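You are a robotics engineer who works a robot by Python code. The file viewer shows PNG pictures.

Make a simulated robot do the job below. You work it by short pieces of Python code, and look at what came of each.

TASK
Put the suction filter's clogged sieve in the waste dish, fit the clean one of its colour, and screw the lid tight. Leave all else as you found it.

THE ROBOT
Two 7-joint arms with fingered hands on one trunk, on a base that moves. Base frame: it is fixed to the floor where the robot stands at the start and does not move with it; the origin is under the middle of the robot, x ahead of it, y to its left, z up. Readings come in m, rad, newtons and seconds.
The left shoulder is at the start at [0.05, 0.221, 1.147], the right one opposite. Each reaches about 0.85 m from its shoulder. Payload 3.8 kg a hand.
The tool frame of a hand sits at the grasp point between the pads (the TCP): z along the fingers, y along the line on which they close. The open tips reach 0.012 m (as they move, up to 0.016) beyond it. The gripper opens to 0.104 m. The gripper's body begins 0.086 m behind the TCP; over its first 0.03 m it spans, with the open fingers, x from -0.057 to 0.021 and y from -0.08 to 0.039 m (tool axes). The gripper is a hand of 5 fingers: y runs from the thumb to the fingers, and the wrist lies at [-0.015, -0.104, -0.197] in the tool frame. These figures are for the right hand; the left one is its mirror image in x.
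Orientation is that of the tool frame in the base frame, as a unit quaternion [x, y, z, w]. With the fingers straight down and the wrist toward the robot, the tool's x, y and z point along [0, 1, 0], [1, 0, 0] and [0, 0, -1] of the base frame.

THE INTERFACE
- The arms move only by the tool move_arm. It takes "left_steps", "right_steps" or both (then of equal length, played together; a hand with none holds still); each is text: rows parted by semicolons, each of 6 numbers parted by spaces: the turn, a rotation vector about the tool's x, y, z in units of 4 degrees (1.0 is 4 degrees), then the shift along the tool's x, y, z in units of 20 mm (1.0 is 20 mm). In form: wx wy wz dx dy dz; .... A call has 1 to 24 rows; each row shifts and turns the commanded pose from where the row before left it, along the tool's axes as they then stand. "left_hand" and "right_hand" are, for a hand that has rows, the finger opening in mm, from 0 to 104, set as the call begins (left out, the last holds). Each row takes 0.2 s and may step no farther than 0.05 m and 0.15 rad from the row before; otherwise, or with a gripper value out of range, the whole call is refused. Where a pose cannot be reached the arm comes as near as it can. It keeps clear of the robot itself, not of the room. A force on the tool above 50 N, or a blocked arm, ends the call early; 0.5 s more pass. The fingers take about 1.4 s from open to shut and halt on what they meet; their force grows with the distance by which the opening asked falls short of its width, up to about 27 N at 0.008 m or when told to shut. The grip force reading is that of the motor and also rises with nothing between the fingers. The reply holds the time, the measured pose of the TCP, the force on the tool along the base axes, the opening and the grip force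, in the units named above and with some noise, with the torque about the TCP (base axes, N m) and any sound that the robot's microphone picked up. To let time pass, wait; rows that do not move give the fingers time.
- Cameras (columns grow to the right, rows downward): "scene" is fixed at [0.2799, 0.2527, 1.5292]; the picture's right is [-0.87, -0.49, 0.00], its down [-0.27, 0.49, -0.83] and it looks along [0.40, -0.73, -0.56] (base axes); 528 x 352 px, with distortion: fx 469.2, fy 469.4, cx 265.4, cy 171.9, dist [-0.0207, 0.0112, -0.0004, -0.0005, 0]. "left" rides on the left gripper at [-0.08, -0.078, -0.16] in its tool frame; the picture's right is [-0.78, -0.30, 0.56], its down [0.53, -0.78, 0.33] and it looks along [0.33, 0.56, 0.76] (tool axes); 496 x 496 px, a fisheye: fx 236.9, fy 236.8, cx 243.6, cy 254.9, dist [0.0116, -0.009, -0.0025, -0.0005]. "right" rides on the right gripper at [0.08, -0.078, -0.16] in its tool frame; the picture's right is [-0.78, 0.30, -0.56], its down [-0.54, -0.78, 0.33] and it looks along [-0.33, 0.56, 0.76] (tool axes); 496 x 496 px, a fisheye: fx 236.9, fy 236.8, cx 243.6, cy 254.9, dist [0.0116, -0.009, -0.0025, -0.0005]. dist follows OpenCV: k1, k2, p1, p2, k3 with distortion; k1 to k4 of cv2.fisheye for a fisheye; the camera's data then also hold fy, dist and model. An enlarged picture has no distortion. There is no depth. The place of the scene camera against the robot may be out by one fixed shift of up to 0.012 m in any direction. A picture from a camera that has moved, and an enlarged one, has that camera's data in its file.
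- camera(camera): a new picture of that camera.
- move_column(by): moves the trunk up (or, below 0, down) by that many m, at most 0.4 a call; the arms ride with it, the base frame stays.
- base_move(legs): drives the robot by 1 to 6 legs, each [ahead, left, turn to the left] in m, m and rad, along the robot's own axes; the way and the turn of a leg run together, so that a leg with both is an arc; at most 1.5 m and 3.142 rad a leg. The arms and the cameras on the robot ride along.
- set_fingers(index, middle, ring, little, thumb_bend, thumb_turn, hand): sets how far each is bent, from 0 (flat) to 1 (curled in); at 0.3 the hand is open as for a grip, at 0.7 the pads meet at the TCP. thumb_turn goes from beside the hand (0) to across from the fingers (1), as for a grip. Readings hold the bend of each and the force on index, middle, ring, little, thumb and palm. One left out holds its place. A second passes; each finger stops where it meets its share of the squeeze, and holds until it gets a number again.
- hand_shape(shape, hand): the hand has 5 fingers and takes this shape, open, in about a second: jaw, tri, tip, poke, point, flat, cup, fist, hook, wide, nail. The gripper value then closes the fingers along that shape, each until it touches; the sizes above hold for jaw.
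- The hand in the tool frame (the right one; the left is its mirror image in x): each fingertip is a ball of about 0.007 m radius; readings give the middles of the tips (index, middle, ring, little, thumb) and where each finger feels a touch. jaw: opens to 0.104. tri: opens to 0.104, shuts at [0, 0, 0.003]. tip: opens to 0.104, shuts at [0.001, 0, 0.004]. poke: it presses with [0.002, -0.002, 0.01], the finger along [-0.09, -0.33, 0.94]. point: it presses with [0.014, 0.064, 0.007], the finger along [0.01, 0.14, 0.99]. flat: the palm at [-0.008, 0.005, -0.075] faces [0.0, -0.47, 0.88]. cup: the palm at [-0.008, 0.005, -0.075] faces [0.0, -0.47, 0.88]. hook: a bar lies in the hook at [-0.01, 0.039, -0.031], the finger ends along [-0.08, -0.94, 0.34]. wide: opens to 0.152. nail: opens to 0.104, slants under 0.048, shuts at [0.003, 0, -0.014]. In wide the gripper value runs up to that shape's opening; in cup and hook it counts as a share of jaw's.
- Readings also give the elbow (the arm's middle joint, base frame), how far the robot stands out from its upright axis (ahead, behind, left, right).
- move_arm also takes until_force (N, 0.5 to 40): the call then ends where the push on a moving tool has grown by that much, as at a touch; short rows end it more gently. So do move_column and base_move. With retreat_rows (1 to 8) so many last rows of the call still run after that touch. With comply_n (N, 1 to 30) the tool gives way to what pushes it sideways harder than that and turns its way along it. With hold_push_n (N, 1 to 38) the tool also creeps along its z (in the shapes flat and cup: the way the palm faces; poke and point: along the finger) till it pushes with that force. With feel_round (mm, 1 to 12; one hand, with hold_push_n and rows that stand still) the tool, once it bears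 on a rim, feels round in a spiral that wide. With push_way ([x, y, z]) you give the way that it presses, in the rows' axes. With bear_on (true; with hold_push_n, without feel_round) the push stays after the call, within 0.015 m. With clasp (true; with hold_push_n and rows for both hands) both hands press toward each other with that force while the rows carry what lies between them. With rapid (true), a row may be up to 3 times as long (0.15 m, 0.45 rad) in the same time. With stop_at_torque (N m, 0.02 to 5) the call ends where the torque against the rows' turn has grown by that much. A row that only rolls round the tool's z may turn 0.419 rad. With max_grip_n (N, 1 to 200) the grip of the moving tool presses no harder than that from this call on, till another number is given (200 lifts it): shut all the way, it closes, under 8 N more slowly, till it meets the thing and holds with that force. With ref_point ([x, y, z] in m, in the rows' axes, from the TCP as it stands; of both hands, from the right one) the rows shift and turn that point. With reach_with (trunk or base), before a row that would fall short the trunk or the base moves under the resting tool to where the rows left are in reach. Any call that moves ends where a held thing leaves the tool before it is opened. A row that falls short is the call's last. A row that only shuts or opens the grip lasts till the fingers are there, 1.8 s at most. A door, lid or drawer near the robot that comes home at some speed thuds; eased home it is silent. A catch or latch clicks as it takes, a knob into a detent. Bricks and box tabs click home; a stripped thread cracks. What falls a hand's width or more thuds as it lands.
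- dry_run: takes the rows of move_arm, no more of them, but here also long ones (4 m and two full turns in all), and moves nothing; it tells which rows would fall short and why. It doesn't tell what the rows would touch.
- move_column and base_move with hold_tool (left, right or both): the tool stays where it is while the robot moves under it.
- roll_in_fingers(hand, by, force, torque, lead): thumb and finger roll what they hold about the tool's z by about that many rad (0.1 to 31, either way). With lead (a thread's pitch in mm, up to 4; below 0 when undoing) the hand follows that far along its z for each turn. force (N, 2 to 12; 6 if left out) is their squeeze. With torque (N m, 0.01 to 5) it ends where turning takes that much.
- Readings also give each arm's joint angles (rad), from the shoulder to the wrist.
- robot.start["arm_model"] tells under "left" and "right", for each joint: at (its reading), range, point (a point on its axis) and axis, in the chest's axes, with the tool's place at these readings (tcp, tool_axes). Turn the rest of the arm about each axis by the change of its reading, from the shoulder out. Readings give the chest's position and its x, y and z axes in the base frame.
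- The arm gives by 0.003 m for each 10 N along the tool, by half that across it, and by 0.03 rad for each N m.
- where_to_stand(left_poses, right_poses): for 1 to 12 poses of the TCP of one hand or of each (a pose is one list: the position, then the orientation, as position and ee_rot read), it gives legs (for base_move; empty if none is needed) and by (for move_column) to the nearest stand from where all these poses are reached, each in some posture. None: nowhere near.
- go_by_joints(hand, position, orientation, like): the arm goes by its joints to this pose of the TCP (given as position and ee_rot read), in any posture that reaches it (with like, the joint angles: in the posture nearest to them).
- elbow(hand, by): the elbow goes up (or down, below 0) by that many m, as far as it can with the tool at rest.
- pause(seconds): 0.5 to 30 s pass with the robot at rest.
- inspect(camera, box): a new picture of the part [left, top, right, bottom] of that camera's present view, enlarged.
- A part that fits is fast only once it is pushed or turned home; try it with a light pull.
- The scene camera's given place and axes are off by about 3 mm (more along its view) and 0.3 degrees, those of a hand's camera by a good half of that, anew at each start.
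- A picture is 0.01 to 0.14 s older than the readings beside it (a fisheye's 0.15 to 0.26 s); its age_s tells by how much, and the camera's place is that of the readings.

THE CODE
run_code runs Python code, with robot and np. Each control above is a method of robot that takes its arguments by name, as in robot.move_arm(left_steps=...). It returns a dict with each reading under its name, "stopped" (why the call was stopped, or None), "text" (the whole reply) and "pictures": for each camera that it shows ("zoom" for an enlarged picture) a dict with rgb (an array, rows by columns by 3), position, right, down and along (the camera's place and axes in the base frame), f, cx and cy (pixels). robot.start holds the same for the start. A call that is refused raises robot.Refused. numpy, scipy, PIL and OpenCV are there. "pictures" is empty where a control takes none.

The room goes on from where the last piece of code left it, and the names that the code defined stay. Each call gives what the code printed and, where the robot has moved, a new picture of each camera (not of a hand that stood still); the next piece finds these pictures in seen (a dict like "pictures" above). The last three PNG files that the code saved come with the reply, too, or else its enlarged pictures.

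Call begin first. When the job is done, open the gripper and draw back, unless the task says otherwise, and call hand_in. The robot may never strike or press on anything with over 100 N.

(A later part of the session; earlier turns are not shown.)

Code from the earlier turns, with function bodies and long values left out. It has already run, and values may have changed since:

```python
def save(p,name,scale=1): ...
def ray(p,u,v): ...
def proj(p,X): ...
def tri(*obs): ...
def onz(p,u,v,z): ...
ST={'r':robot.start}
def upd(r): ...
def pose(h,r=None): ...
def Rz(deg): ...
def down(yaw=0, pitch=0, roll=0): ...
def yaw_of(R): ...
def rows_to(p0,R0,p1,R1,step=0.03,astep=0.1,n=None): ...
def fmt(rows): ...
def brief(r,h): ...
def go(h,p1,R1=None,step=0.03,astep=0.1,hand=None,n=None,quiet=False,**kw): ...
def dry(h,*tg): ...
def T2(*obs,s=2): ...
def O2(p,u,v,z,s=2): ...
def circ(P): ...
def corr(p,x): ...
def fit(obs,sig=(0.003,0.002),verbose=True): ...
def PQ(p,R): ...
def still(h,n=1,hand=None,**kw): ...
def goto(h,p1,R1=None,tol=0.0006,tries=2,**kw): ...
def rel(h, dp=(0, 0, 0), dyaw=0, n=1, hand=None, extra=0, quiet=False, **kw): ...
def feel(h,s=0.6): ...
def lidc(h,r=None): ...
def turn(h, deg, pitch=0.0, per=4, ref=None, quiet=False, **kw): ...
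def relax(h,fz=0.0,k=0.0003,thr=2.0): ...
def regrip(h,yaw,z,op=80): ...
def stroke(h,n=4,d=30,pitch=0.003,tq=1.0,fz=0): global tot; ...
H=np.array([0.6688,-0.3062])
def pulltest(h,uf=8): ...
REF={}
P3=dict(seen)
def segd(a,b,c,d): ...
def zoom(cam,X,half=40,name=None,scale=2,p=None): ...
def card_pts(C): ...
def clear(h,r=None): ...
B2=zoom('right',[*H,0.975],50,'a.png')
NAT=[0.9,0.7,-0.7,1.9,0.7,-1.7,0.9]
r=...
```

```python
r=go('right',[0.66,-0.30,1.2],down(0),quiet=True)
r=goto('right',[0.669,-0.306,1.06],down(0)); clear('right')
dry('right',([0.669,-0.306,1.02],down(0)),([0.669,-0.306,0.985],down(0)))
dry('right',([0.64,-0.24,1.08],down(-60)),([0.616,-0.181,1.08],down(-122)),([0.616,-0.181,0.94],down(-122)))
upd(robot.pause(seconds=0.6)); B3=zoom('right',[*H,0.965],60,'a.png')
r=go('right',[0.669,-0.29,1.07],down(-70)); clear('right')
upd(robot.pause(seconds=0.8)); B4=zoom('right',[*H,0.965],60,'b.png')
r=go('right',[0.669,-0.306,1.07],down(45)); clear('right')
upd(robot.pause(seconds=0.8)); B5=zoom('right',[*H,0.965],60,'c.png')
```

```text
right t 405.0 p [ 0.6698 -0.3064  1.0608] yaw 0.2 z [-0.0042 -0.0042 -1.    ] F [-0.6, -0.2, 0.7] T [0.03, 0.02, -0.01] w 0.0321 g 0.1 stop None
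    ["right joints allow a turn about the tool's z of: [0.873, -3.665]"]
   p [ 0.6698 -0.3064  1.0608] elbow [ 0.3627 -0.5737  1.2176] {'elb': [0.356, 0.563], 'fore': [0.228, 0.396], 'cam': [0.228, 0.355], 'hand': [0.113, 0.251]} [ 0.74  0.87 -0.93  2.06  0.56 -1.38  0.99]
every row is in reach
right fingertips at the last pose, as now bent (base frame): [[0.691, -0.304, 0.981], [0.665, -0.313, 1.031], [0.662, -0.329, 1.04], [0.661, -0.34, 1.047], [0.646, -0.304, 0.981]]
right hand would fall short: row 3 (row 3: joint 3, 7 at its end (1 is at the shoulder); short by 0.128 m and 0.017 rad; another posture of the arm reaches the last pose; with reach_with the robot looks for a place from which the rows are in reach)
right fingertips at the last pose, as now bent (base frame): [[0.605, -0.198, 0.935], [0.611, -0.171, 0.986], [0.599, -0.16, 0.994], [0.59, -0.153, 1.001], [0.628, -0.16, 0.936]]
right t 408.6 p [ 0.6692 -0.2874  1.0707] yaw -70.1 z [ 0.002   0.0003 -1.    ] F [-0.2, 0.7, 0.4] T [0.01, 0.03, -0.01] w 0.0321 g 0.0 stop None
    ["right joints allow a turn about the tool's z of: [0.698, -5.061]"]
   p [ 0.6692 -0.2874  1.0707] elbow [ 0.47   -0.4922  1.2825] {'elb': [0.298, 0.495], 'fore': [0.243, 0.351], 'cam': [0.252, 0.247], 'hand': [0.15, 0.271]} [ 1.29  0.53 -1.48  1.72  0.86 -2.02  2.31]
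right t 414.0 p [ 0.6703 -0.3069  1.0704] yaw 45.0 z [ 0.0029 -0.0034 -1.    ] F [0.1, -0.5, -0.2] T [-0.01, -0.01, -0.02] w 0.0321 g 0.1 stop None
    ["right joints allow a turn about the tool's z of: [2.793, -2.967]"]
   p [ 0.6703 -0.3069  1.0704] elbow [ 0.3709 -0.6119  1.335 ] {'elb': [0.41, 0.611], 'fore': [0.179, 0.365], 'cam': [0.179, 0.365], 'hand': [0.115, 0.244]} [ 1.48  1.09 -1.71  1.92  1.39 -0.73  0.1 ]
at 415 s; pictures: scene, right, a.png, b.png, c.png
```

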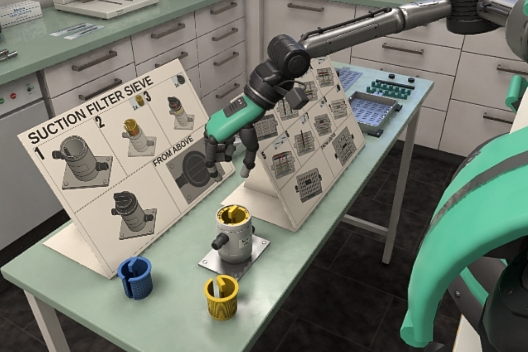

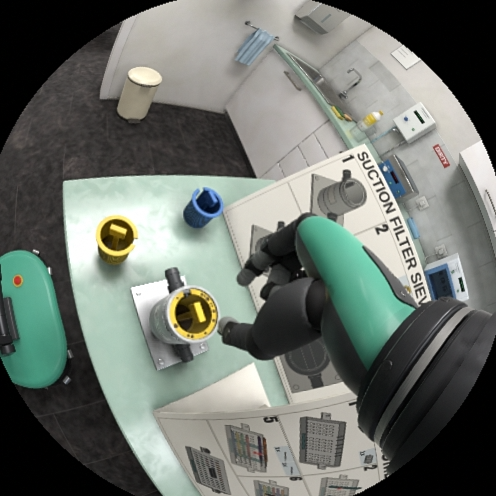

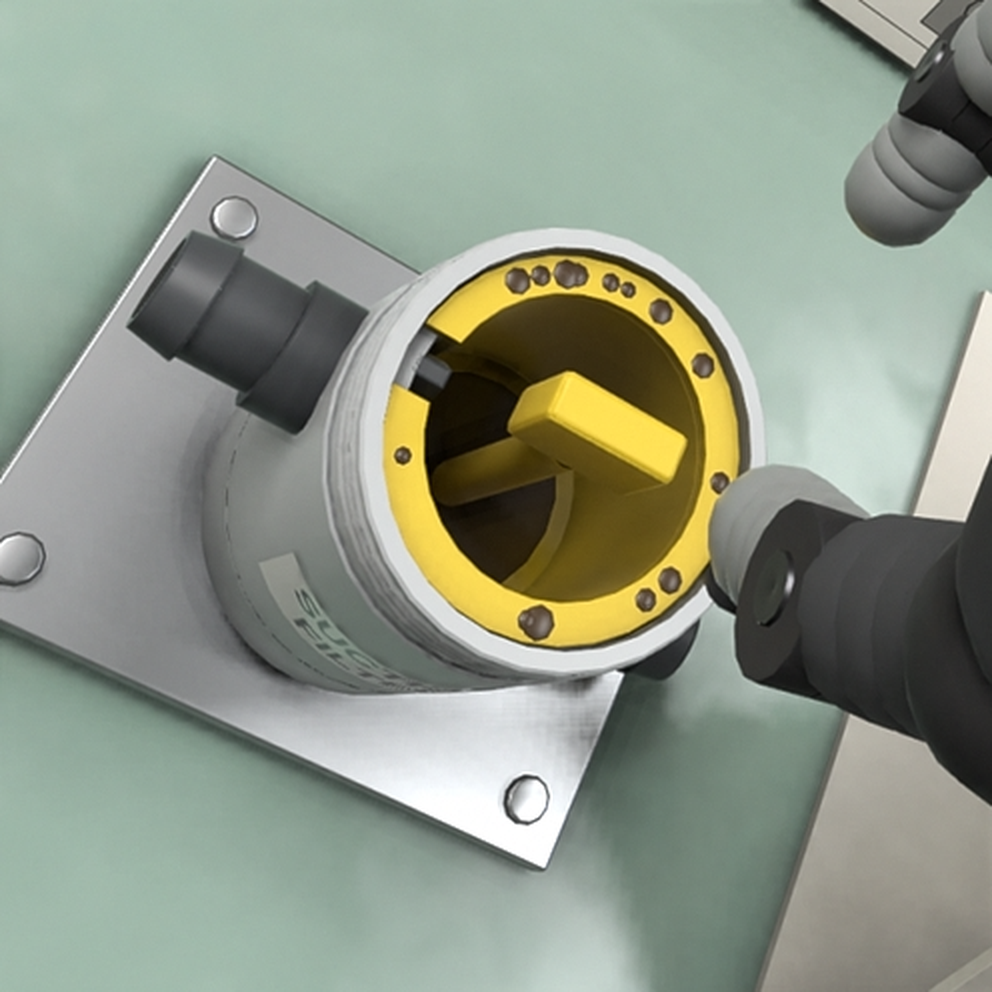

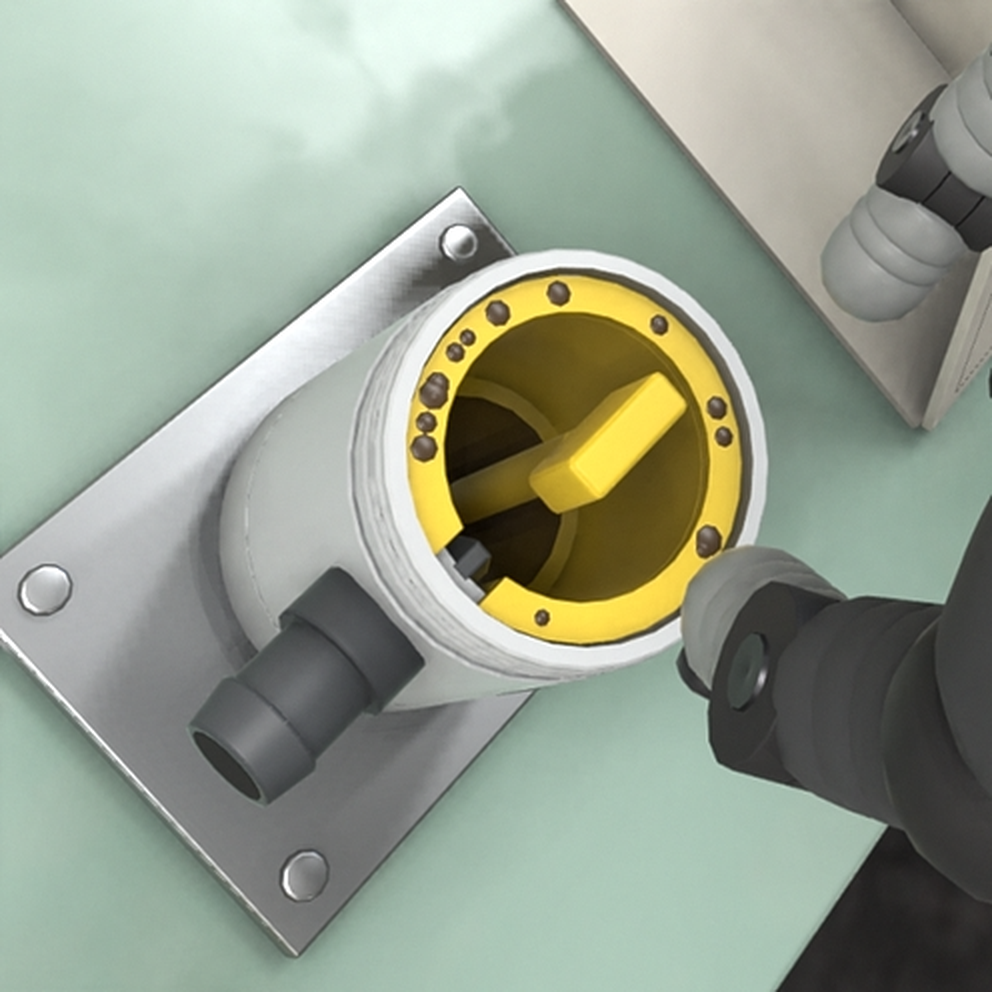

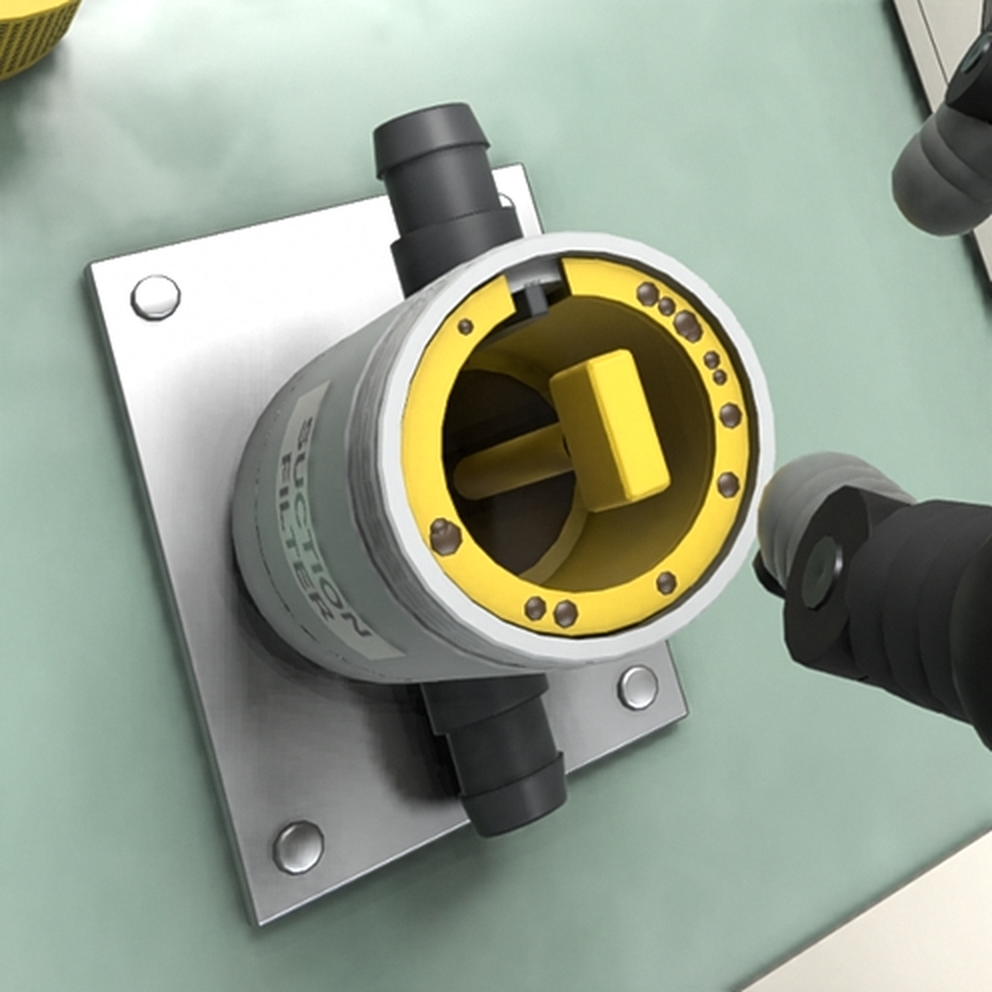

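```python
obsR={
 'd1':[(B3,402,455),(B4,542,617),(B5,465,326),(B2,375,470)],
 'd2':[(B3,720,482),(B4,659,324),(B5,666,582),(B2,724,493)],
 'd3':[(B3,703,365),(B4,558,293),(B5,728,484),(B2,707,368)],
 'd4':[(B3,518,280),(B4,423,447),(B5,647,293),(B2,503,281)],
 'd5':[(B3,646,599),(B4,724,436),(B5,535,608),(B2,639,621)],
 'sl1':[(B3,463,344),(B4,464,528),(B5,569,293),(B2,440,350)],
 'sl2':[(B3,429,402),(B4,503,577),(B5,516,313),(B2,405,413)],
 't1':[(B3,568,374),(B4,572,466),(B5,629,351),(B2,551,382)],
 't2':[(B3,548,412),(B4,598,499),(B5,592,361),(B2,530,423)],
 't3':[(B3,686,438),(B4,659,374),(B5,669,488),(B2,677,449)],
 't4':[(B3,668,481),(B4,685,406),(B5,630,501),(B2,657,496)],
 'tb':[(B3,509,428),(B4,556,512),(B5,551,378),(B2,490,440)],
 'sfl':[(B3,234,217),(B4,45,589),(B2,220,204)],
 'snl':[(B3,19,558),(B4,305,875),(B5,156,296)],
 'snr':[(B3,526,798),(B5,298,846),(B2,540,835)],
 'sfr':[(B4,458,242),(B5,638,688)],
 'pnl':[(B4,297,952),(B5,91,264)],
 'pfr':[(B4,459,187),(B5,688,714)],
}
for k,o in obsR.items(): print(k,T2(*o))
xR=fit(obsR)
```

```text
d1 (array([ 0.654 , -0.2841,  0.9752]), [0.0007, 0.0013, 0.0011, 0.0009])
d2 (array([ 0.673 , -0.3328,  0.9752]), [0.0005, 0.0012, 0.0009, 0.0008])
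d3 (array([ 0.6887, -0.3224,  0.975 ]), [0.0005, 0.0013, 0.001, 0.0008])
d4 (array([ 0.6857, -0.288 ,  0.9749]), [0.0005, 0.0013, 0.001, 0.0009])
d5 (array([ 0.6514, -0.3282,  0.9754]), [0.0006, 0.0012, 0.0011, 0.0008])
sl1 (array([ 0.6723, -0.2843,  0.9754]), [0.0003, 0.0013, 0.0007, 0.0009])
sl2 (array([ 0.6627, -0.2843,  0.9744]), [0.0007, 0.0016, 0.0013, 0.0009])
t1 (array([ 0.6704, -0.2965,  0.9926]), [0.0008, 0.0016, 0.0014, 0.001])
t2 (array([ 0.6641, -0.2961,  0.9928]), [0.0008, 0.0017, 0.0013, 0.0012])
t3 (array([ 0.6705, -0.3178,  0.9917]), [0.0005, 0.0015, 0.0013, 0.0007])
t4 (array([ 0.6637, -0.3176,  0.9917]), [0.0006, 0.0014, 0.0013, 0.0008])
tb (array([ 0.664 , -0.2963,  0.9771]), [0.0005, 0.0014, 0.0011, 0.0009])
sfl (array([ 0.7032, -0.2544,  0.8833]), [0.0004, 0.0011, 0.0015])
snl (array([ 0.6324, -0.2533,  0.8838]), [0.0004, 0.0012, 0.0014])
snr (array([ 0.631 , -0.3595,  0.8833]), [0.0011, 0.0007, 0.0007])
sfr (array([ 0.7022, -0.3604,  0.8825]), [0.0011, 0.0011])
pnl (array([ 0.6235, -0.244 ,  0.8825]), [0.0011, 0.0011])
pfr (array([ 0.7114, -0.3699,  0.8816]), [0.0013, 0.0013])
x [-0.0019 -0.0069  0.0011 -0.0021 -0.0005 -0.0007] rms 0.21173023545402048 mm; before 0.6109327477906094
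d1 (array([ 0.6541, -0.2828,  0.9656]), [0.0007, 0.0003, 0.0002, 0.0002])
d2 (array([ 0.6738, -0.333 ,  0.9653]), [0.0004, 0.0003, 0.0002, 0.0])
d3 (array([ 0.69  , -0.3223,  0.9652]), [0.0004, 0.0002, 0.0002, 0.0002])
d4 (array([ 0.6868, -0.2868,  0.9652]), [0.0005, 0.0003, 0.0001, 0.0002])
d5 (array([ 0.6515, -0.3283,  0.9654]), [0.0004, 0.0003, 0.0003, 0.0001])
sl1 (array([ 0.673 , -0.283 ,  0.9658]), [0.0002, 0.0002, 0.0002, 0.0002])
sl2 (array([ 0.6631, -0.283 ,  0.9647]), [0.0006, 0.0002, 0.0005, 0.0002])
t1 (array([ 0.6711, -0.2956,  0.9837]), [0.0007, 0.0002, 0.0006, 0.0003])
t2 (array([ 0.6646, -0.2952,  0.9839]), [0.0007, 0.0003, 0.0005, 0.0004])
t3 (array([ 0.6712, -0.3176,  0.9827]), [0.0006, 0.0004, 0.0007, 0.0003])
t4 (array([ 0.6642, -0.3174,  0.9826]), [0.0005, 0.0002, 0.0005, 0.0])
tb (array([ 0.6645, -0.2953,  0.9675]), [0.0005, 0.0002, 0.0002, 0.0001])
sfl (array([ 0.7053, -0.252 ,  0.8688]), [0.0008, 0.0004, 0.0005])
snl (array([ 0.6316, -0.251 ,  0.8695]), [0.0005, 0.0003, 0.0003])
snr (array([ 0.63  , -0.3607,  0.8676]), [0.0005, 0.0003, 0.0003])
sfr (array([ 0.7041, -0.3623,  0.8676]), [0.0, 0.0])
pnl (array([ 0.6223, -0.2415,  0.8682]), [0.0002, 0.0002])
pfr (array([ 0.7137, -0.3722,  0.8666]), [0.0001, 0.0001])
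at 415 s; pictures: none, as the robot has not moved
```

```python
HR=np.array([0.6675,-0.3068])
upd(robot.hand_shape(shape='tri',hand='right'))
r=go('right',[*HR,1.06],down(0),hand=0,quiet=True)
r=goto('right',[*HR,1.02],down(0)); print(r['right_fingertips']); clear('right')
r=go('right',[*HR,0.99],down(0),step=0.0015,until_force=2.5); r=feel('right'); print(r.get('right_touch'))
Zs=zoom('scene',[*H,0.985],30,'a.png')
```

```text
right t 421.9 p [ 0.6678 -0.306   1.0201] yaw -0.2 z [-0.0028  0.0028 -1.    ] F [0.2, -0.1, 0.2] T [0.02, 0.0, -0.01] w 0.0101 g 0.0 stop None
    ["right joints allow a turn about the tool's z of: [2.094, -3.665]"]
[[0.0084, 0.0355, 0.0031], [-0.0093, 0.0036, 0.0039], [-0.0251, -0.007, -0.0553], [-0.0362, -0.0085, -0.0622], [-0.0001, -0.0049, 0.0038]]
   p [ 0.6678 -0.306   1.0201] elbow [ 0.3957 -0.5944  1.3047] {'elb': [0.373, 0.574], 'fore': [0.21, 0.38], 'cam': [0.21, 0.339], 'hand': [0.105, 0.235]} [ 1.34  0.97 -1.72  2.03  0.65 -1.1   1.35]
right t 425.0 p [ 0.6678 -0.3066  1.0054] yaw 0.0 z [ 0.0014 -0.0042 -1.    ] F [0.9, 0.6, 0.6] T [0.01, 0.01, -0.02] w 0.0 g 24.0 stop stopped in row 12 (right hand): the force on the tool changed by as much as was asked; the commanded pose now lies on the row's line, as far along as the tool got
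    ["right joints allow a turn about the tool's z of: [2.094, -3.665]", "stopped in row 12 (right hand): the force on the tool changed by as much as was asked; the commanded pose now lies on the row's line, as far along as the tool got"]
right [0.6663, -0.3062, 1.0065] F [0.9, -0.1, 0.6] T [0.04, 0.01, 0.02] ff [0.0, 0.1, 0.0, 0.0, 0.0, 0.1] w 0.0
None
at 426 s; pictures: scene, right, a.png
```

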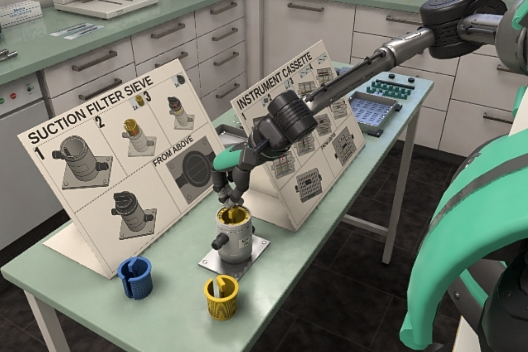

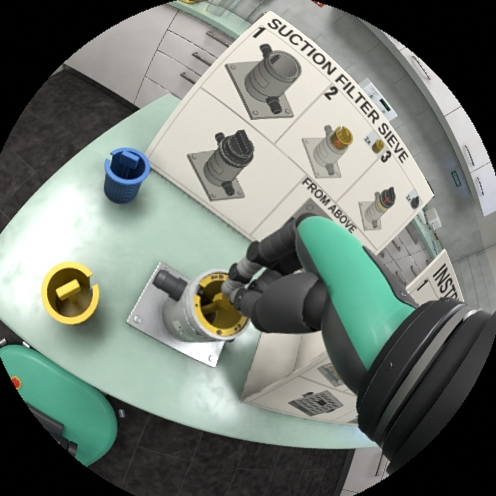

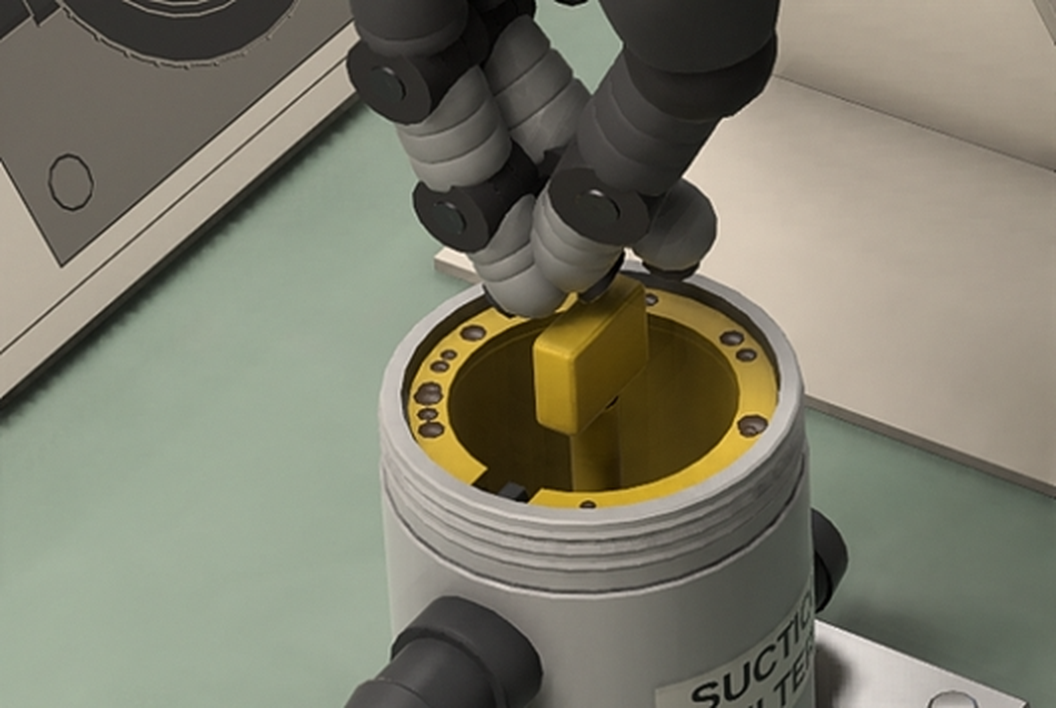

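```python
rel('right',(0,0,0.015),n=2,quiet=True)
r=still('right',6,hand=60); print(r['right_fingertips'])
r=still('right',5,hand=22); print(r['right_fingertips'],r['right_width'])
r=goto('right',[*HR,1.012],down(0))
r=go('right',[*HR,0.9915],down(0),step=0.003,until_force=3); r=feel('right'); print(r['right_fingertips'],r.get('right_touch'))
Zs=zoom('scene',[*H,0.985],30,'a.png'); Zr=zoom('right',[*HR,0.98],50,'b.png')
```

```text
[[0.0089, 0.0373, 0.0038], [-0.0084, 0.0371, 0.0042], [-0.0252, -0.007, -0.055], [-0.0365, -0.0094, -0.0619], [-0.0002, -0.0382, 0.0032]]
[[0.0091, 0.0181, 0.0037], [-0.0086, 0.0179, 0.0039], [-0.0252, -0.007, -0.055], [-0.0353, -0.0082, -0.0624], [0.0002, -0.0193, 0.0032]] 0.0216
right t 433.0 p [ 0.668  -0.3073  1.0139] yaw 0.1 z [ 0.     -0.0057 -1.    ] F [0.2, 0.4, 0.5] T [-0.03, 0.0, 0.0] w 0.0216 g 0.1 stop None
    ["right joints allow a turn about the tool's z of: [2.094, -3.665]"]
right t 435.1 p [ 0.6669 -0.306   0.9918] yaw -0.4 z [ 0.0014  0.0042 -1.    ] F [-1.3, 0.4, 0.1] T [-0.02, 0.01, 0.0] w 0.0216 g 0.1 stop None
    ["right joints allow a turn about the tool's z of: [2.094, -0.698]"]
right [0.6668, -0.3061, 0.9915] F [0.1, 0.1, 0.2] T [0.0, -0.01, 0.04] ff [0.1, 0.0, 0.0, 0.0, 0.0, 0.0] w 0.0216
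[[0.0091, 0.0181, 0.0037], [-0.0086, 0.0179, 0.0039], [-0.0252, -0.007, -0.055], [-0.0353, -0.0082, -0.0624], [0.0002, -0.0193, 0.0032]] None
at 436 s; pictures: scene, right, a.png, b.png
```

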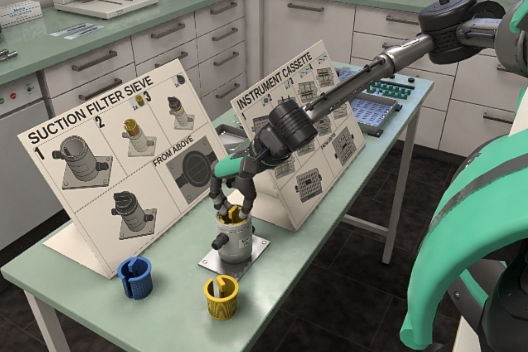

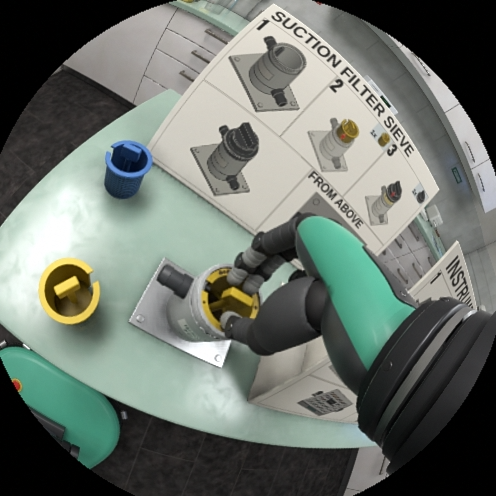

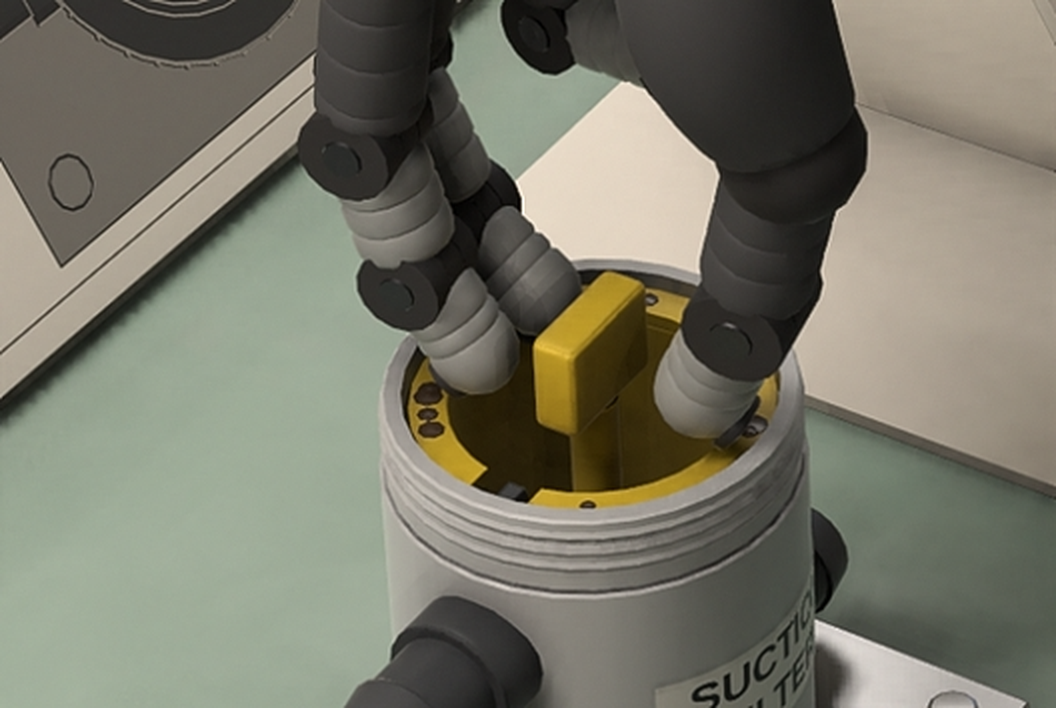

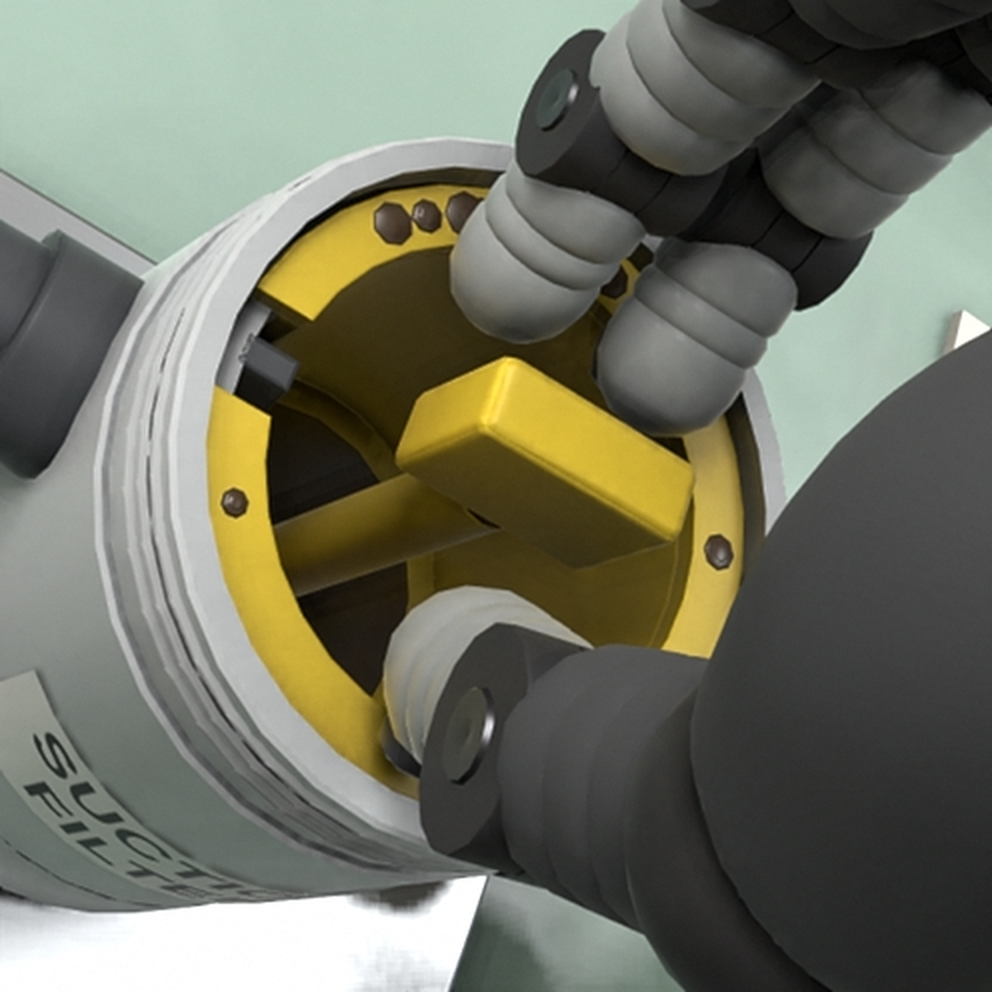

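```python
p,R=pose('right')
for t in np.array(ST['r']['right_fingertips'])[[0,1,4]]:
    X=p+R.apply(t); print(X,proj(Zr,X)*2+.5,proj(corr(Zr,xR),X)*2+.5)
obs=[T2((Zr,510,360),(B4,572,466),(B5,629,351)),T2((Zr,487,425),(B4,598,499),(B5,592,361)),T2((Zr,692,472),(B4,659,374),(B5,669,488)),T2((Zr,675,540),(B4,685,406),(B5,630,501))]
print(obs)
for z in (0.992,0.994):
    c=np.mean([O2(Zr,u,v,z) for u,v in [(510,360),(487,425),(692,472),(675,540)]],0); print(z,c,R.inv().apply(c-p))
```

```text
[ 0.685  -0.2971  0.9879] [533.9631 241.7529] [571.786 242.088]
[ 0.6846 -0.3148  0.9876] [678.0463 337.5259] [714.8585 337.3311]
[ 0.6475 -0.3058  0.9883] [481.8336 658.3083] [522.5992 657.153 ]
[(array([ 0.6705, -0.2963,  0.993 ]), [0.0003, 0.0016, 0.0014]), (array([ 0.6641, -0.2961,  0.9932]), [0.0005, 0.0017, 0.0013]), (array([ 0.6704, -0.3177,  0.9921]), [0.0003, 0.0016, 0.0013]), (array([ 0.6637, -0.3175,  0.9924]), [0.0005, 0.0016, 0.0011])]
0.992 [ 0.6677 -0.3076  0.992 ] [-0.0015  0.0009 -0.0005]
0.994 [ 0.6667 -0.3066  0.994 ] [-0.0005 -0.0001 -0.0025]
at 436 s; pictures: none, as the robot has not moved
```

```python
rel('right',(0.0003,-0.0008,0),quiet=True)
r=still('right',6,hand=0,max_grip_n=16); r=feel('right'); print(r['right_fingertips'],r.get('right_touch'),r['right_grip_force'])
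REF['old0']=pose('right'); REF['oldS0']=zoom('scene',[*H,0.985],30,'a.png'); REF['oldR0']=zoom('right',[*HR,0.98],50,'b.png')
```

```text
right [0.6675, -0.308, 0.9901] F [2.7, -0.2, -0.1] T [-0.03, -0.03, 0.0] ff [7.9, 8.7, 0.0, 0.1, 13.9, 0.1] w 0.0034
[[0.0091, 0.009, 0.0037], [-0.0087, 0.008, 0.0039], [-0.0247, -0.0032, -0.0664], [-0.0368, -0.0064, -0.0707], [0.0002, -0.009, 0.0033]] [[0.0093, 0.0053, 0.0048], [-0.0089, 0.0042, 0.0041], None, None, [0.0002, -0.0042, 0.0038]] 16.0
at 439 s; pictures: scene, right, a.png, b.png
```

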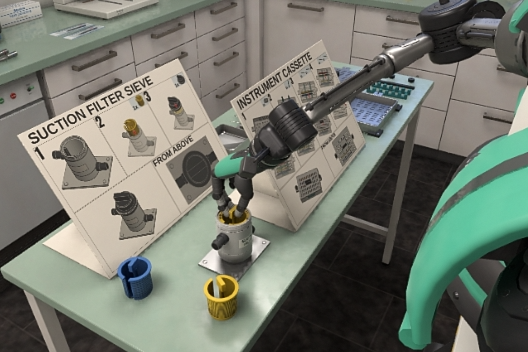

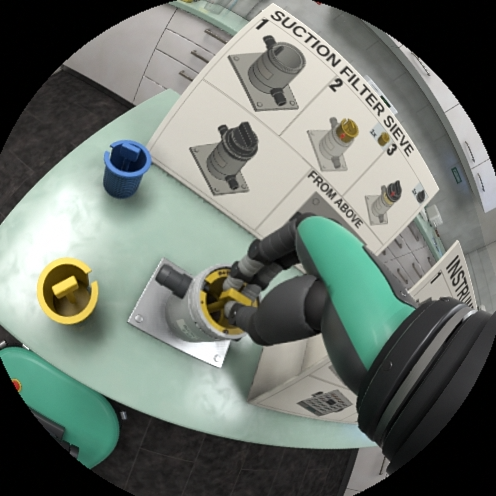

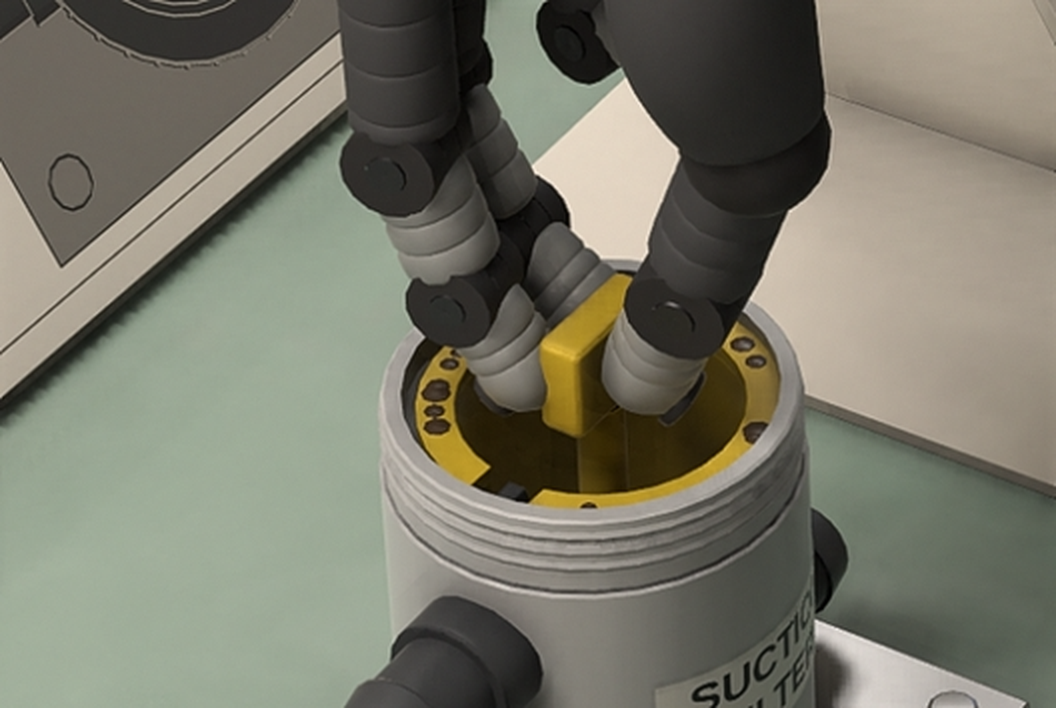

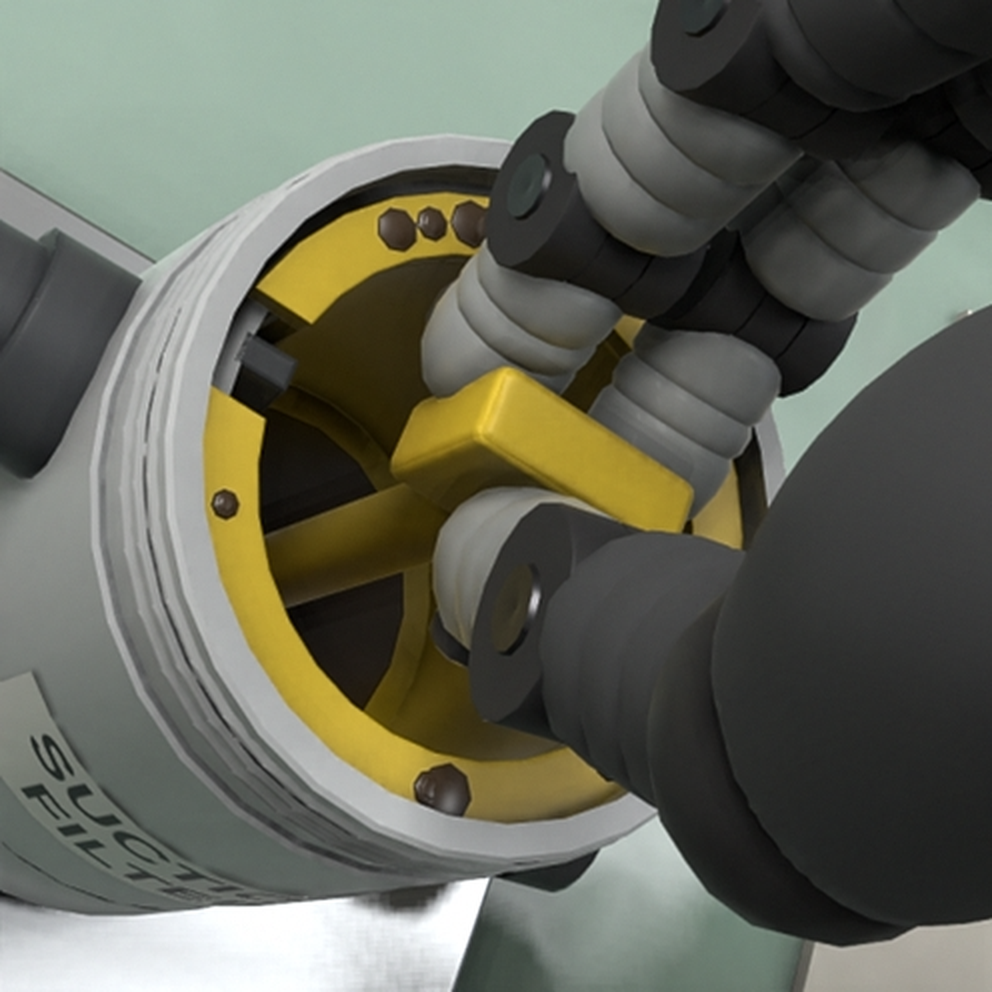

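```python
rel('right',(0.0012,0,0),quiet=True); feel('right')
for i in range(4):
    r=rel('right',(0,0,0.012),n=6,until_force=6,quiet=True); q=feel('right')
    REF['old%d'%(i+1)]=(pose('right'),zoom('scene',[*H,0.985],30),zoom('right',[*HR,0.98],50))
    if r['stopped']: print(r['stopped']); break
save(REF['old%d'%(i+1)][1],'a.png',2); save(REF['old%d'%(i+1)][2],'b.png',2); print(q['right_fingertips'])
```

```text
right [0.6666, -0.3069, 0.9904] F [-0.1, -0.4, 0.8] T [-0.03, -0.02, 0.0] ff [6.9, 8.2, 0.0, 0.0, 15.2, 0.0] w 0.003
right [0.6675, -0.3081, 1.0022] F [-0.1, -0.8, 0.0] T [0.01, -0.02, 0.01] ff [7.6, 7.9, 0.0, 0.0, 15.0, 0.0] w 0.0026
right [0.6663, -0.3082, 1.0148] F [0.4, -0.2, 0.1] T [0.03, -0.01, -0.04] ff [7.5, 7.7, 0.1, 0.0, 14.8, 0.0] w 0.0026
right [0.6687, -0.3077, 1.0259] F [0.0, 0.2, 0.2] T [-0.04, -0.03, 0.02] ff [7.3, 7.5, 0.1, 0.0, 14.3, 0.0] w 0.0019
right [0.6682, -0.3092, 1.0388] F [0.7, 0.1, -0.8] T [0.0, -0.02, -0.02] ff [7.5, 7.4, 0.0, 0.0, 14.6, 0.1] w 0.0035
[[0.0083, 0.0095, 0.0048], [-0.0097, 0.0083, 0.0052], [-0.0247, -0.0032, -0.0664], [-0.0368, -0.0064, -0.0707], [-0.0003, -0.0095, 0.002]]
at 449 s; pictures: scene, right, a.png, b.png
```

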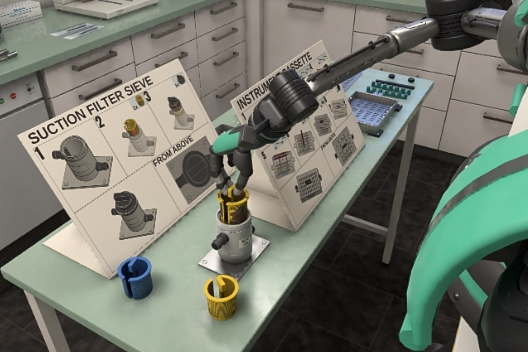

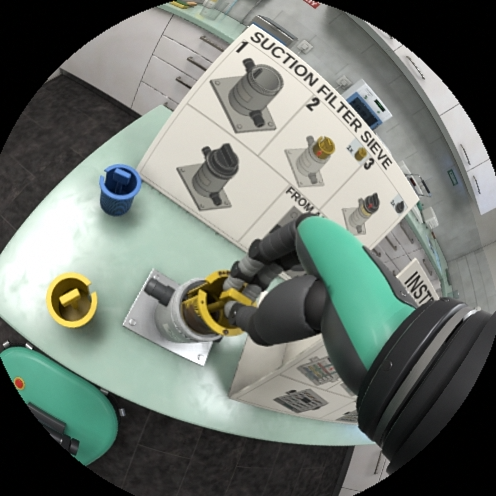

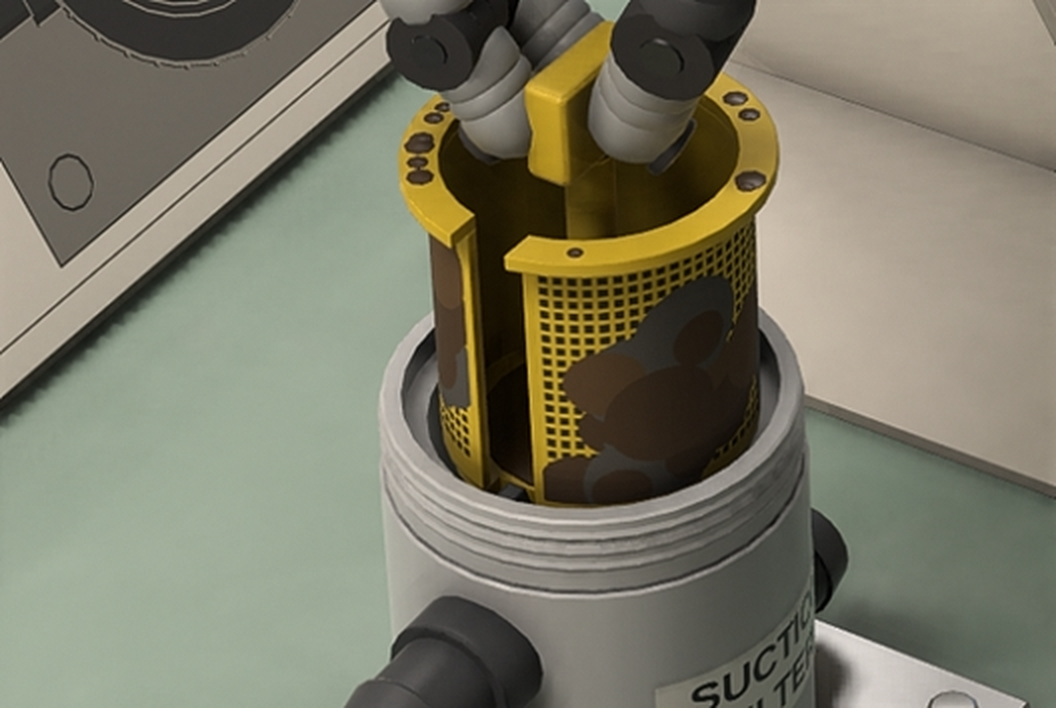

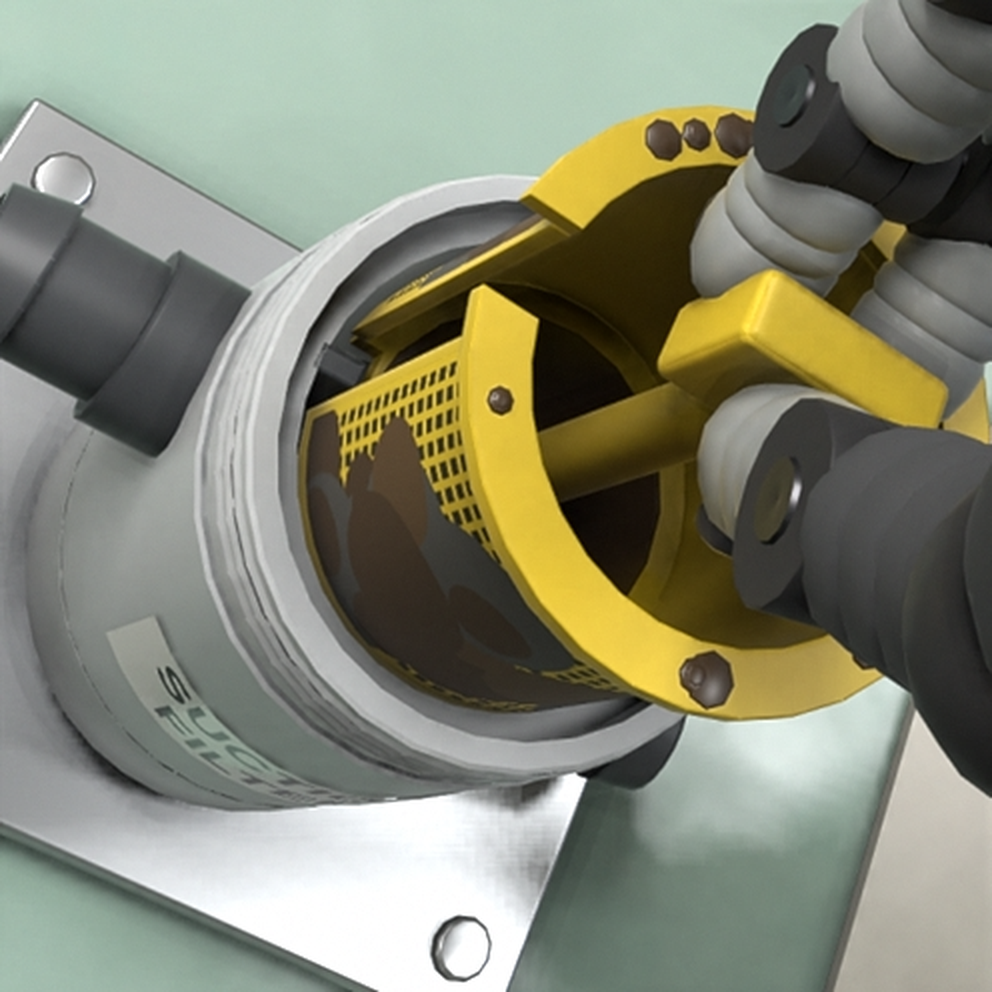

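```python
r=rel('right',(0,0,0.012),n=4,until_force=6,quiet=True); feel('right'); REF['old5']=(pose('right'),zoom('scene',[*H,0.985],30),zoom('right',[*HR,0.98],50))
r=rel('right',(0,0,0.05),n=6,until_force=6)
r=go('right',[0.64,-0.32,1.20],down(0),step=0.02); clear('right')
r=go('right',[0.61,-0.52,1.29],down(0),step=0.02); clear('right')
SH1=zoom('scene',[*H,0.985],30,'a.png')
r=upd(robot.base_move(legs=[[0.10,-0.205,0],[0,0,0.522]])); print(r['robot x, y, heading'],r['stopped']); brief(r,'right'); brief(r,'left'); clear('right')
```

```text
right [0.6676, -0.3072, 1.0489] F [-0.2, -0.3, -0.7] T [0.02, 0.0, -0.03] ff [7.6, 7.4, 0.0, 0.1, 14.8, 0.1] w 0.0035
right t 453.4 p [ 0.6676 -0.3073  1.1008] yaw -0.4 z [ 0.0014  0.0042 -1.    ] F [-0.4, 0.3, -0.7] T [-0.01, 0.01, 0.01] w 0.0033 g 15.7 stop None
    ["right joints allow a turn about the tool's z of: [2.094, -3.84]"]
right t 454.9 p [ 0.6384 -0.3215  1.2001] yaw -0.0 z [-0.0014 -0.0014 -1.    ] F [-0.2, -0.3, 0.2] T [0.0, 0.01, -0.02] w 0.0033 g 16.4 stop None
    ["right joints allow a turn about the tool's z of: [2.269, -3.84]"]
   p [ 0.6384 -0.3215  1.2001] elbow [ 0.3697 -0.6175  1.3611] {'elb': [0.424, 0.624], 'fore': [0.331, 0.488], 'cam': [0.326, 0.446], 'hand': [0.184, 0.342]} [ 1.6   1.12 -1.46  2.23  1.07 -1.39  1.15]
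right t 457.6 p [ 0.6111 -0.5201  1.2888] yaw 0.0 z [ 0.0014 -0.0014 -1.    ] F [0.9, -0.6, -0.4] T [0.01, -0.02, 0.0] w 0.0043 g 16.6 stop None
    ["right joints allow a turn about the tool's z of: [1.047, -2.094]"]
   p [ 0.6111 -0.5201  1.2888] elbow [ 0.2287 -0.6632  1.3651] {'elb': [0.547, 0.757], 'fore': [0.407, 0.562], 'cam': [0.361, 0.518], 'hand': [0.252, 0.41]} [ 1.67  1.61 -1.24  2.09  1.48 -1.37  0.5 ]
[0.3, -0.3547, 0.532] None
right t 461.1 p [ 0.8456 -0.4712  1.2879] yaw 30.0 z [-0.0027 -0.0007 -1.    ] F [0.7, 0.5, -1.3] T [-0.01, -0.01, 0.02] w 0.0043 g 16.0 stop None
left t 461.1 p [0.3299 0.143  1.0202] yaw 30.5 z [-0.0069  0.004  -1.    ] F [-0.2, -0.3, -0.5] T [0.03, 0.0, 0.03] w 0.0426 g 26.9 stop None
   p [ 0.8456 -0.4712  1.2879] elbow [ 0.5824 -0.7829  1.3645] {'elb': [0.264, 0.488], 'fore': [0.264, 0.384], 'cam': [0.296, 0.367], 'hand': [0.245, 0.237]} [ 1.67  1.61 -1.24  2.09  1.47 -1.37  0.5 ]
at 461 s; pictures: scene, right, left, a.png
```

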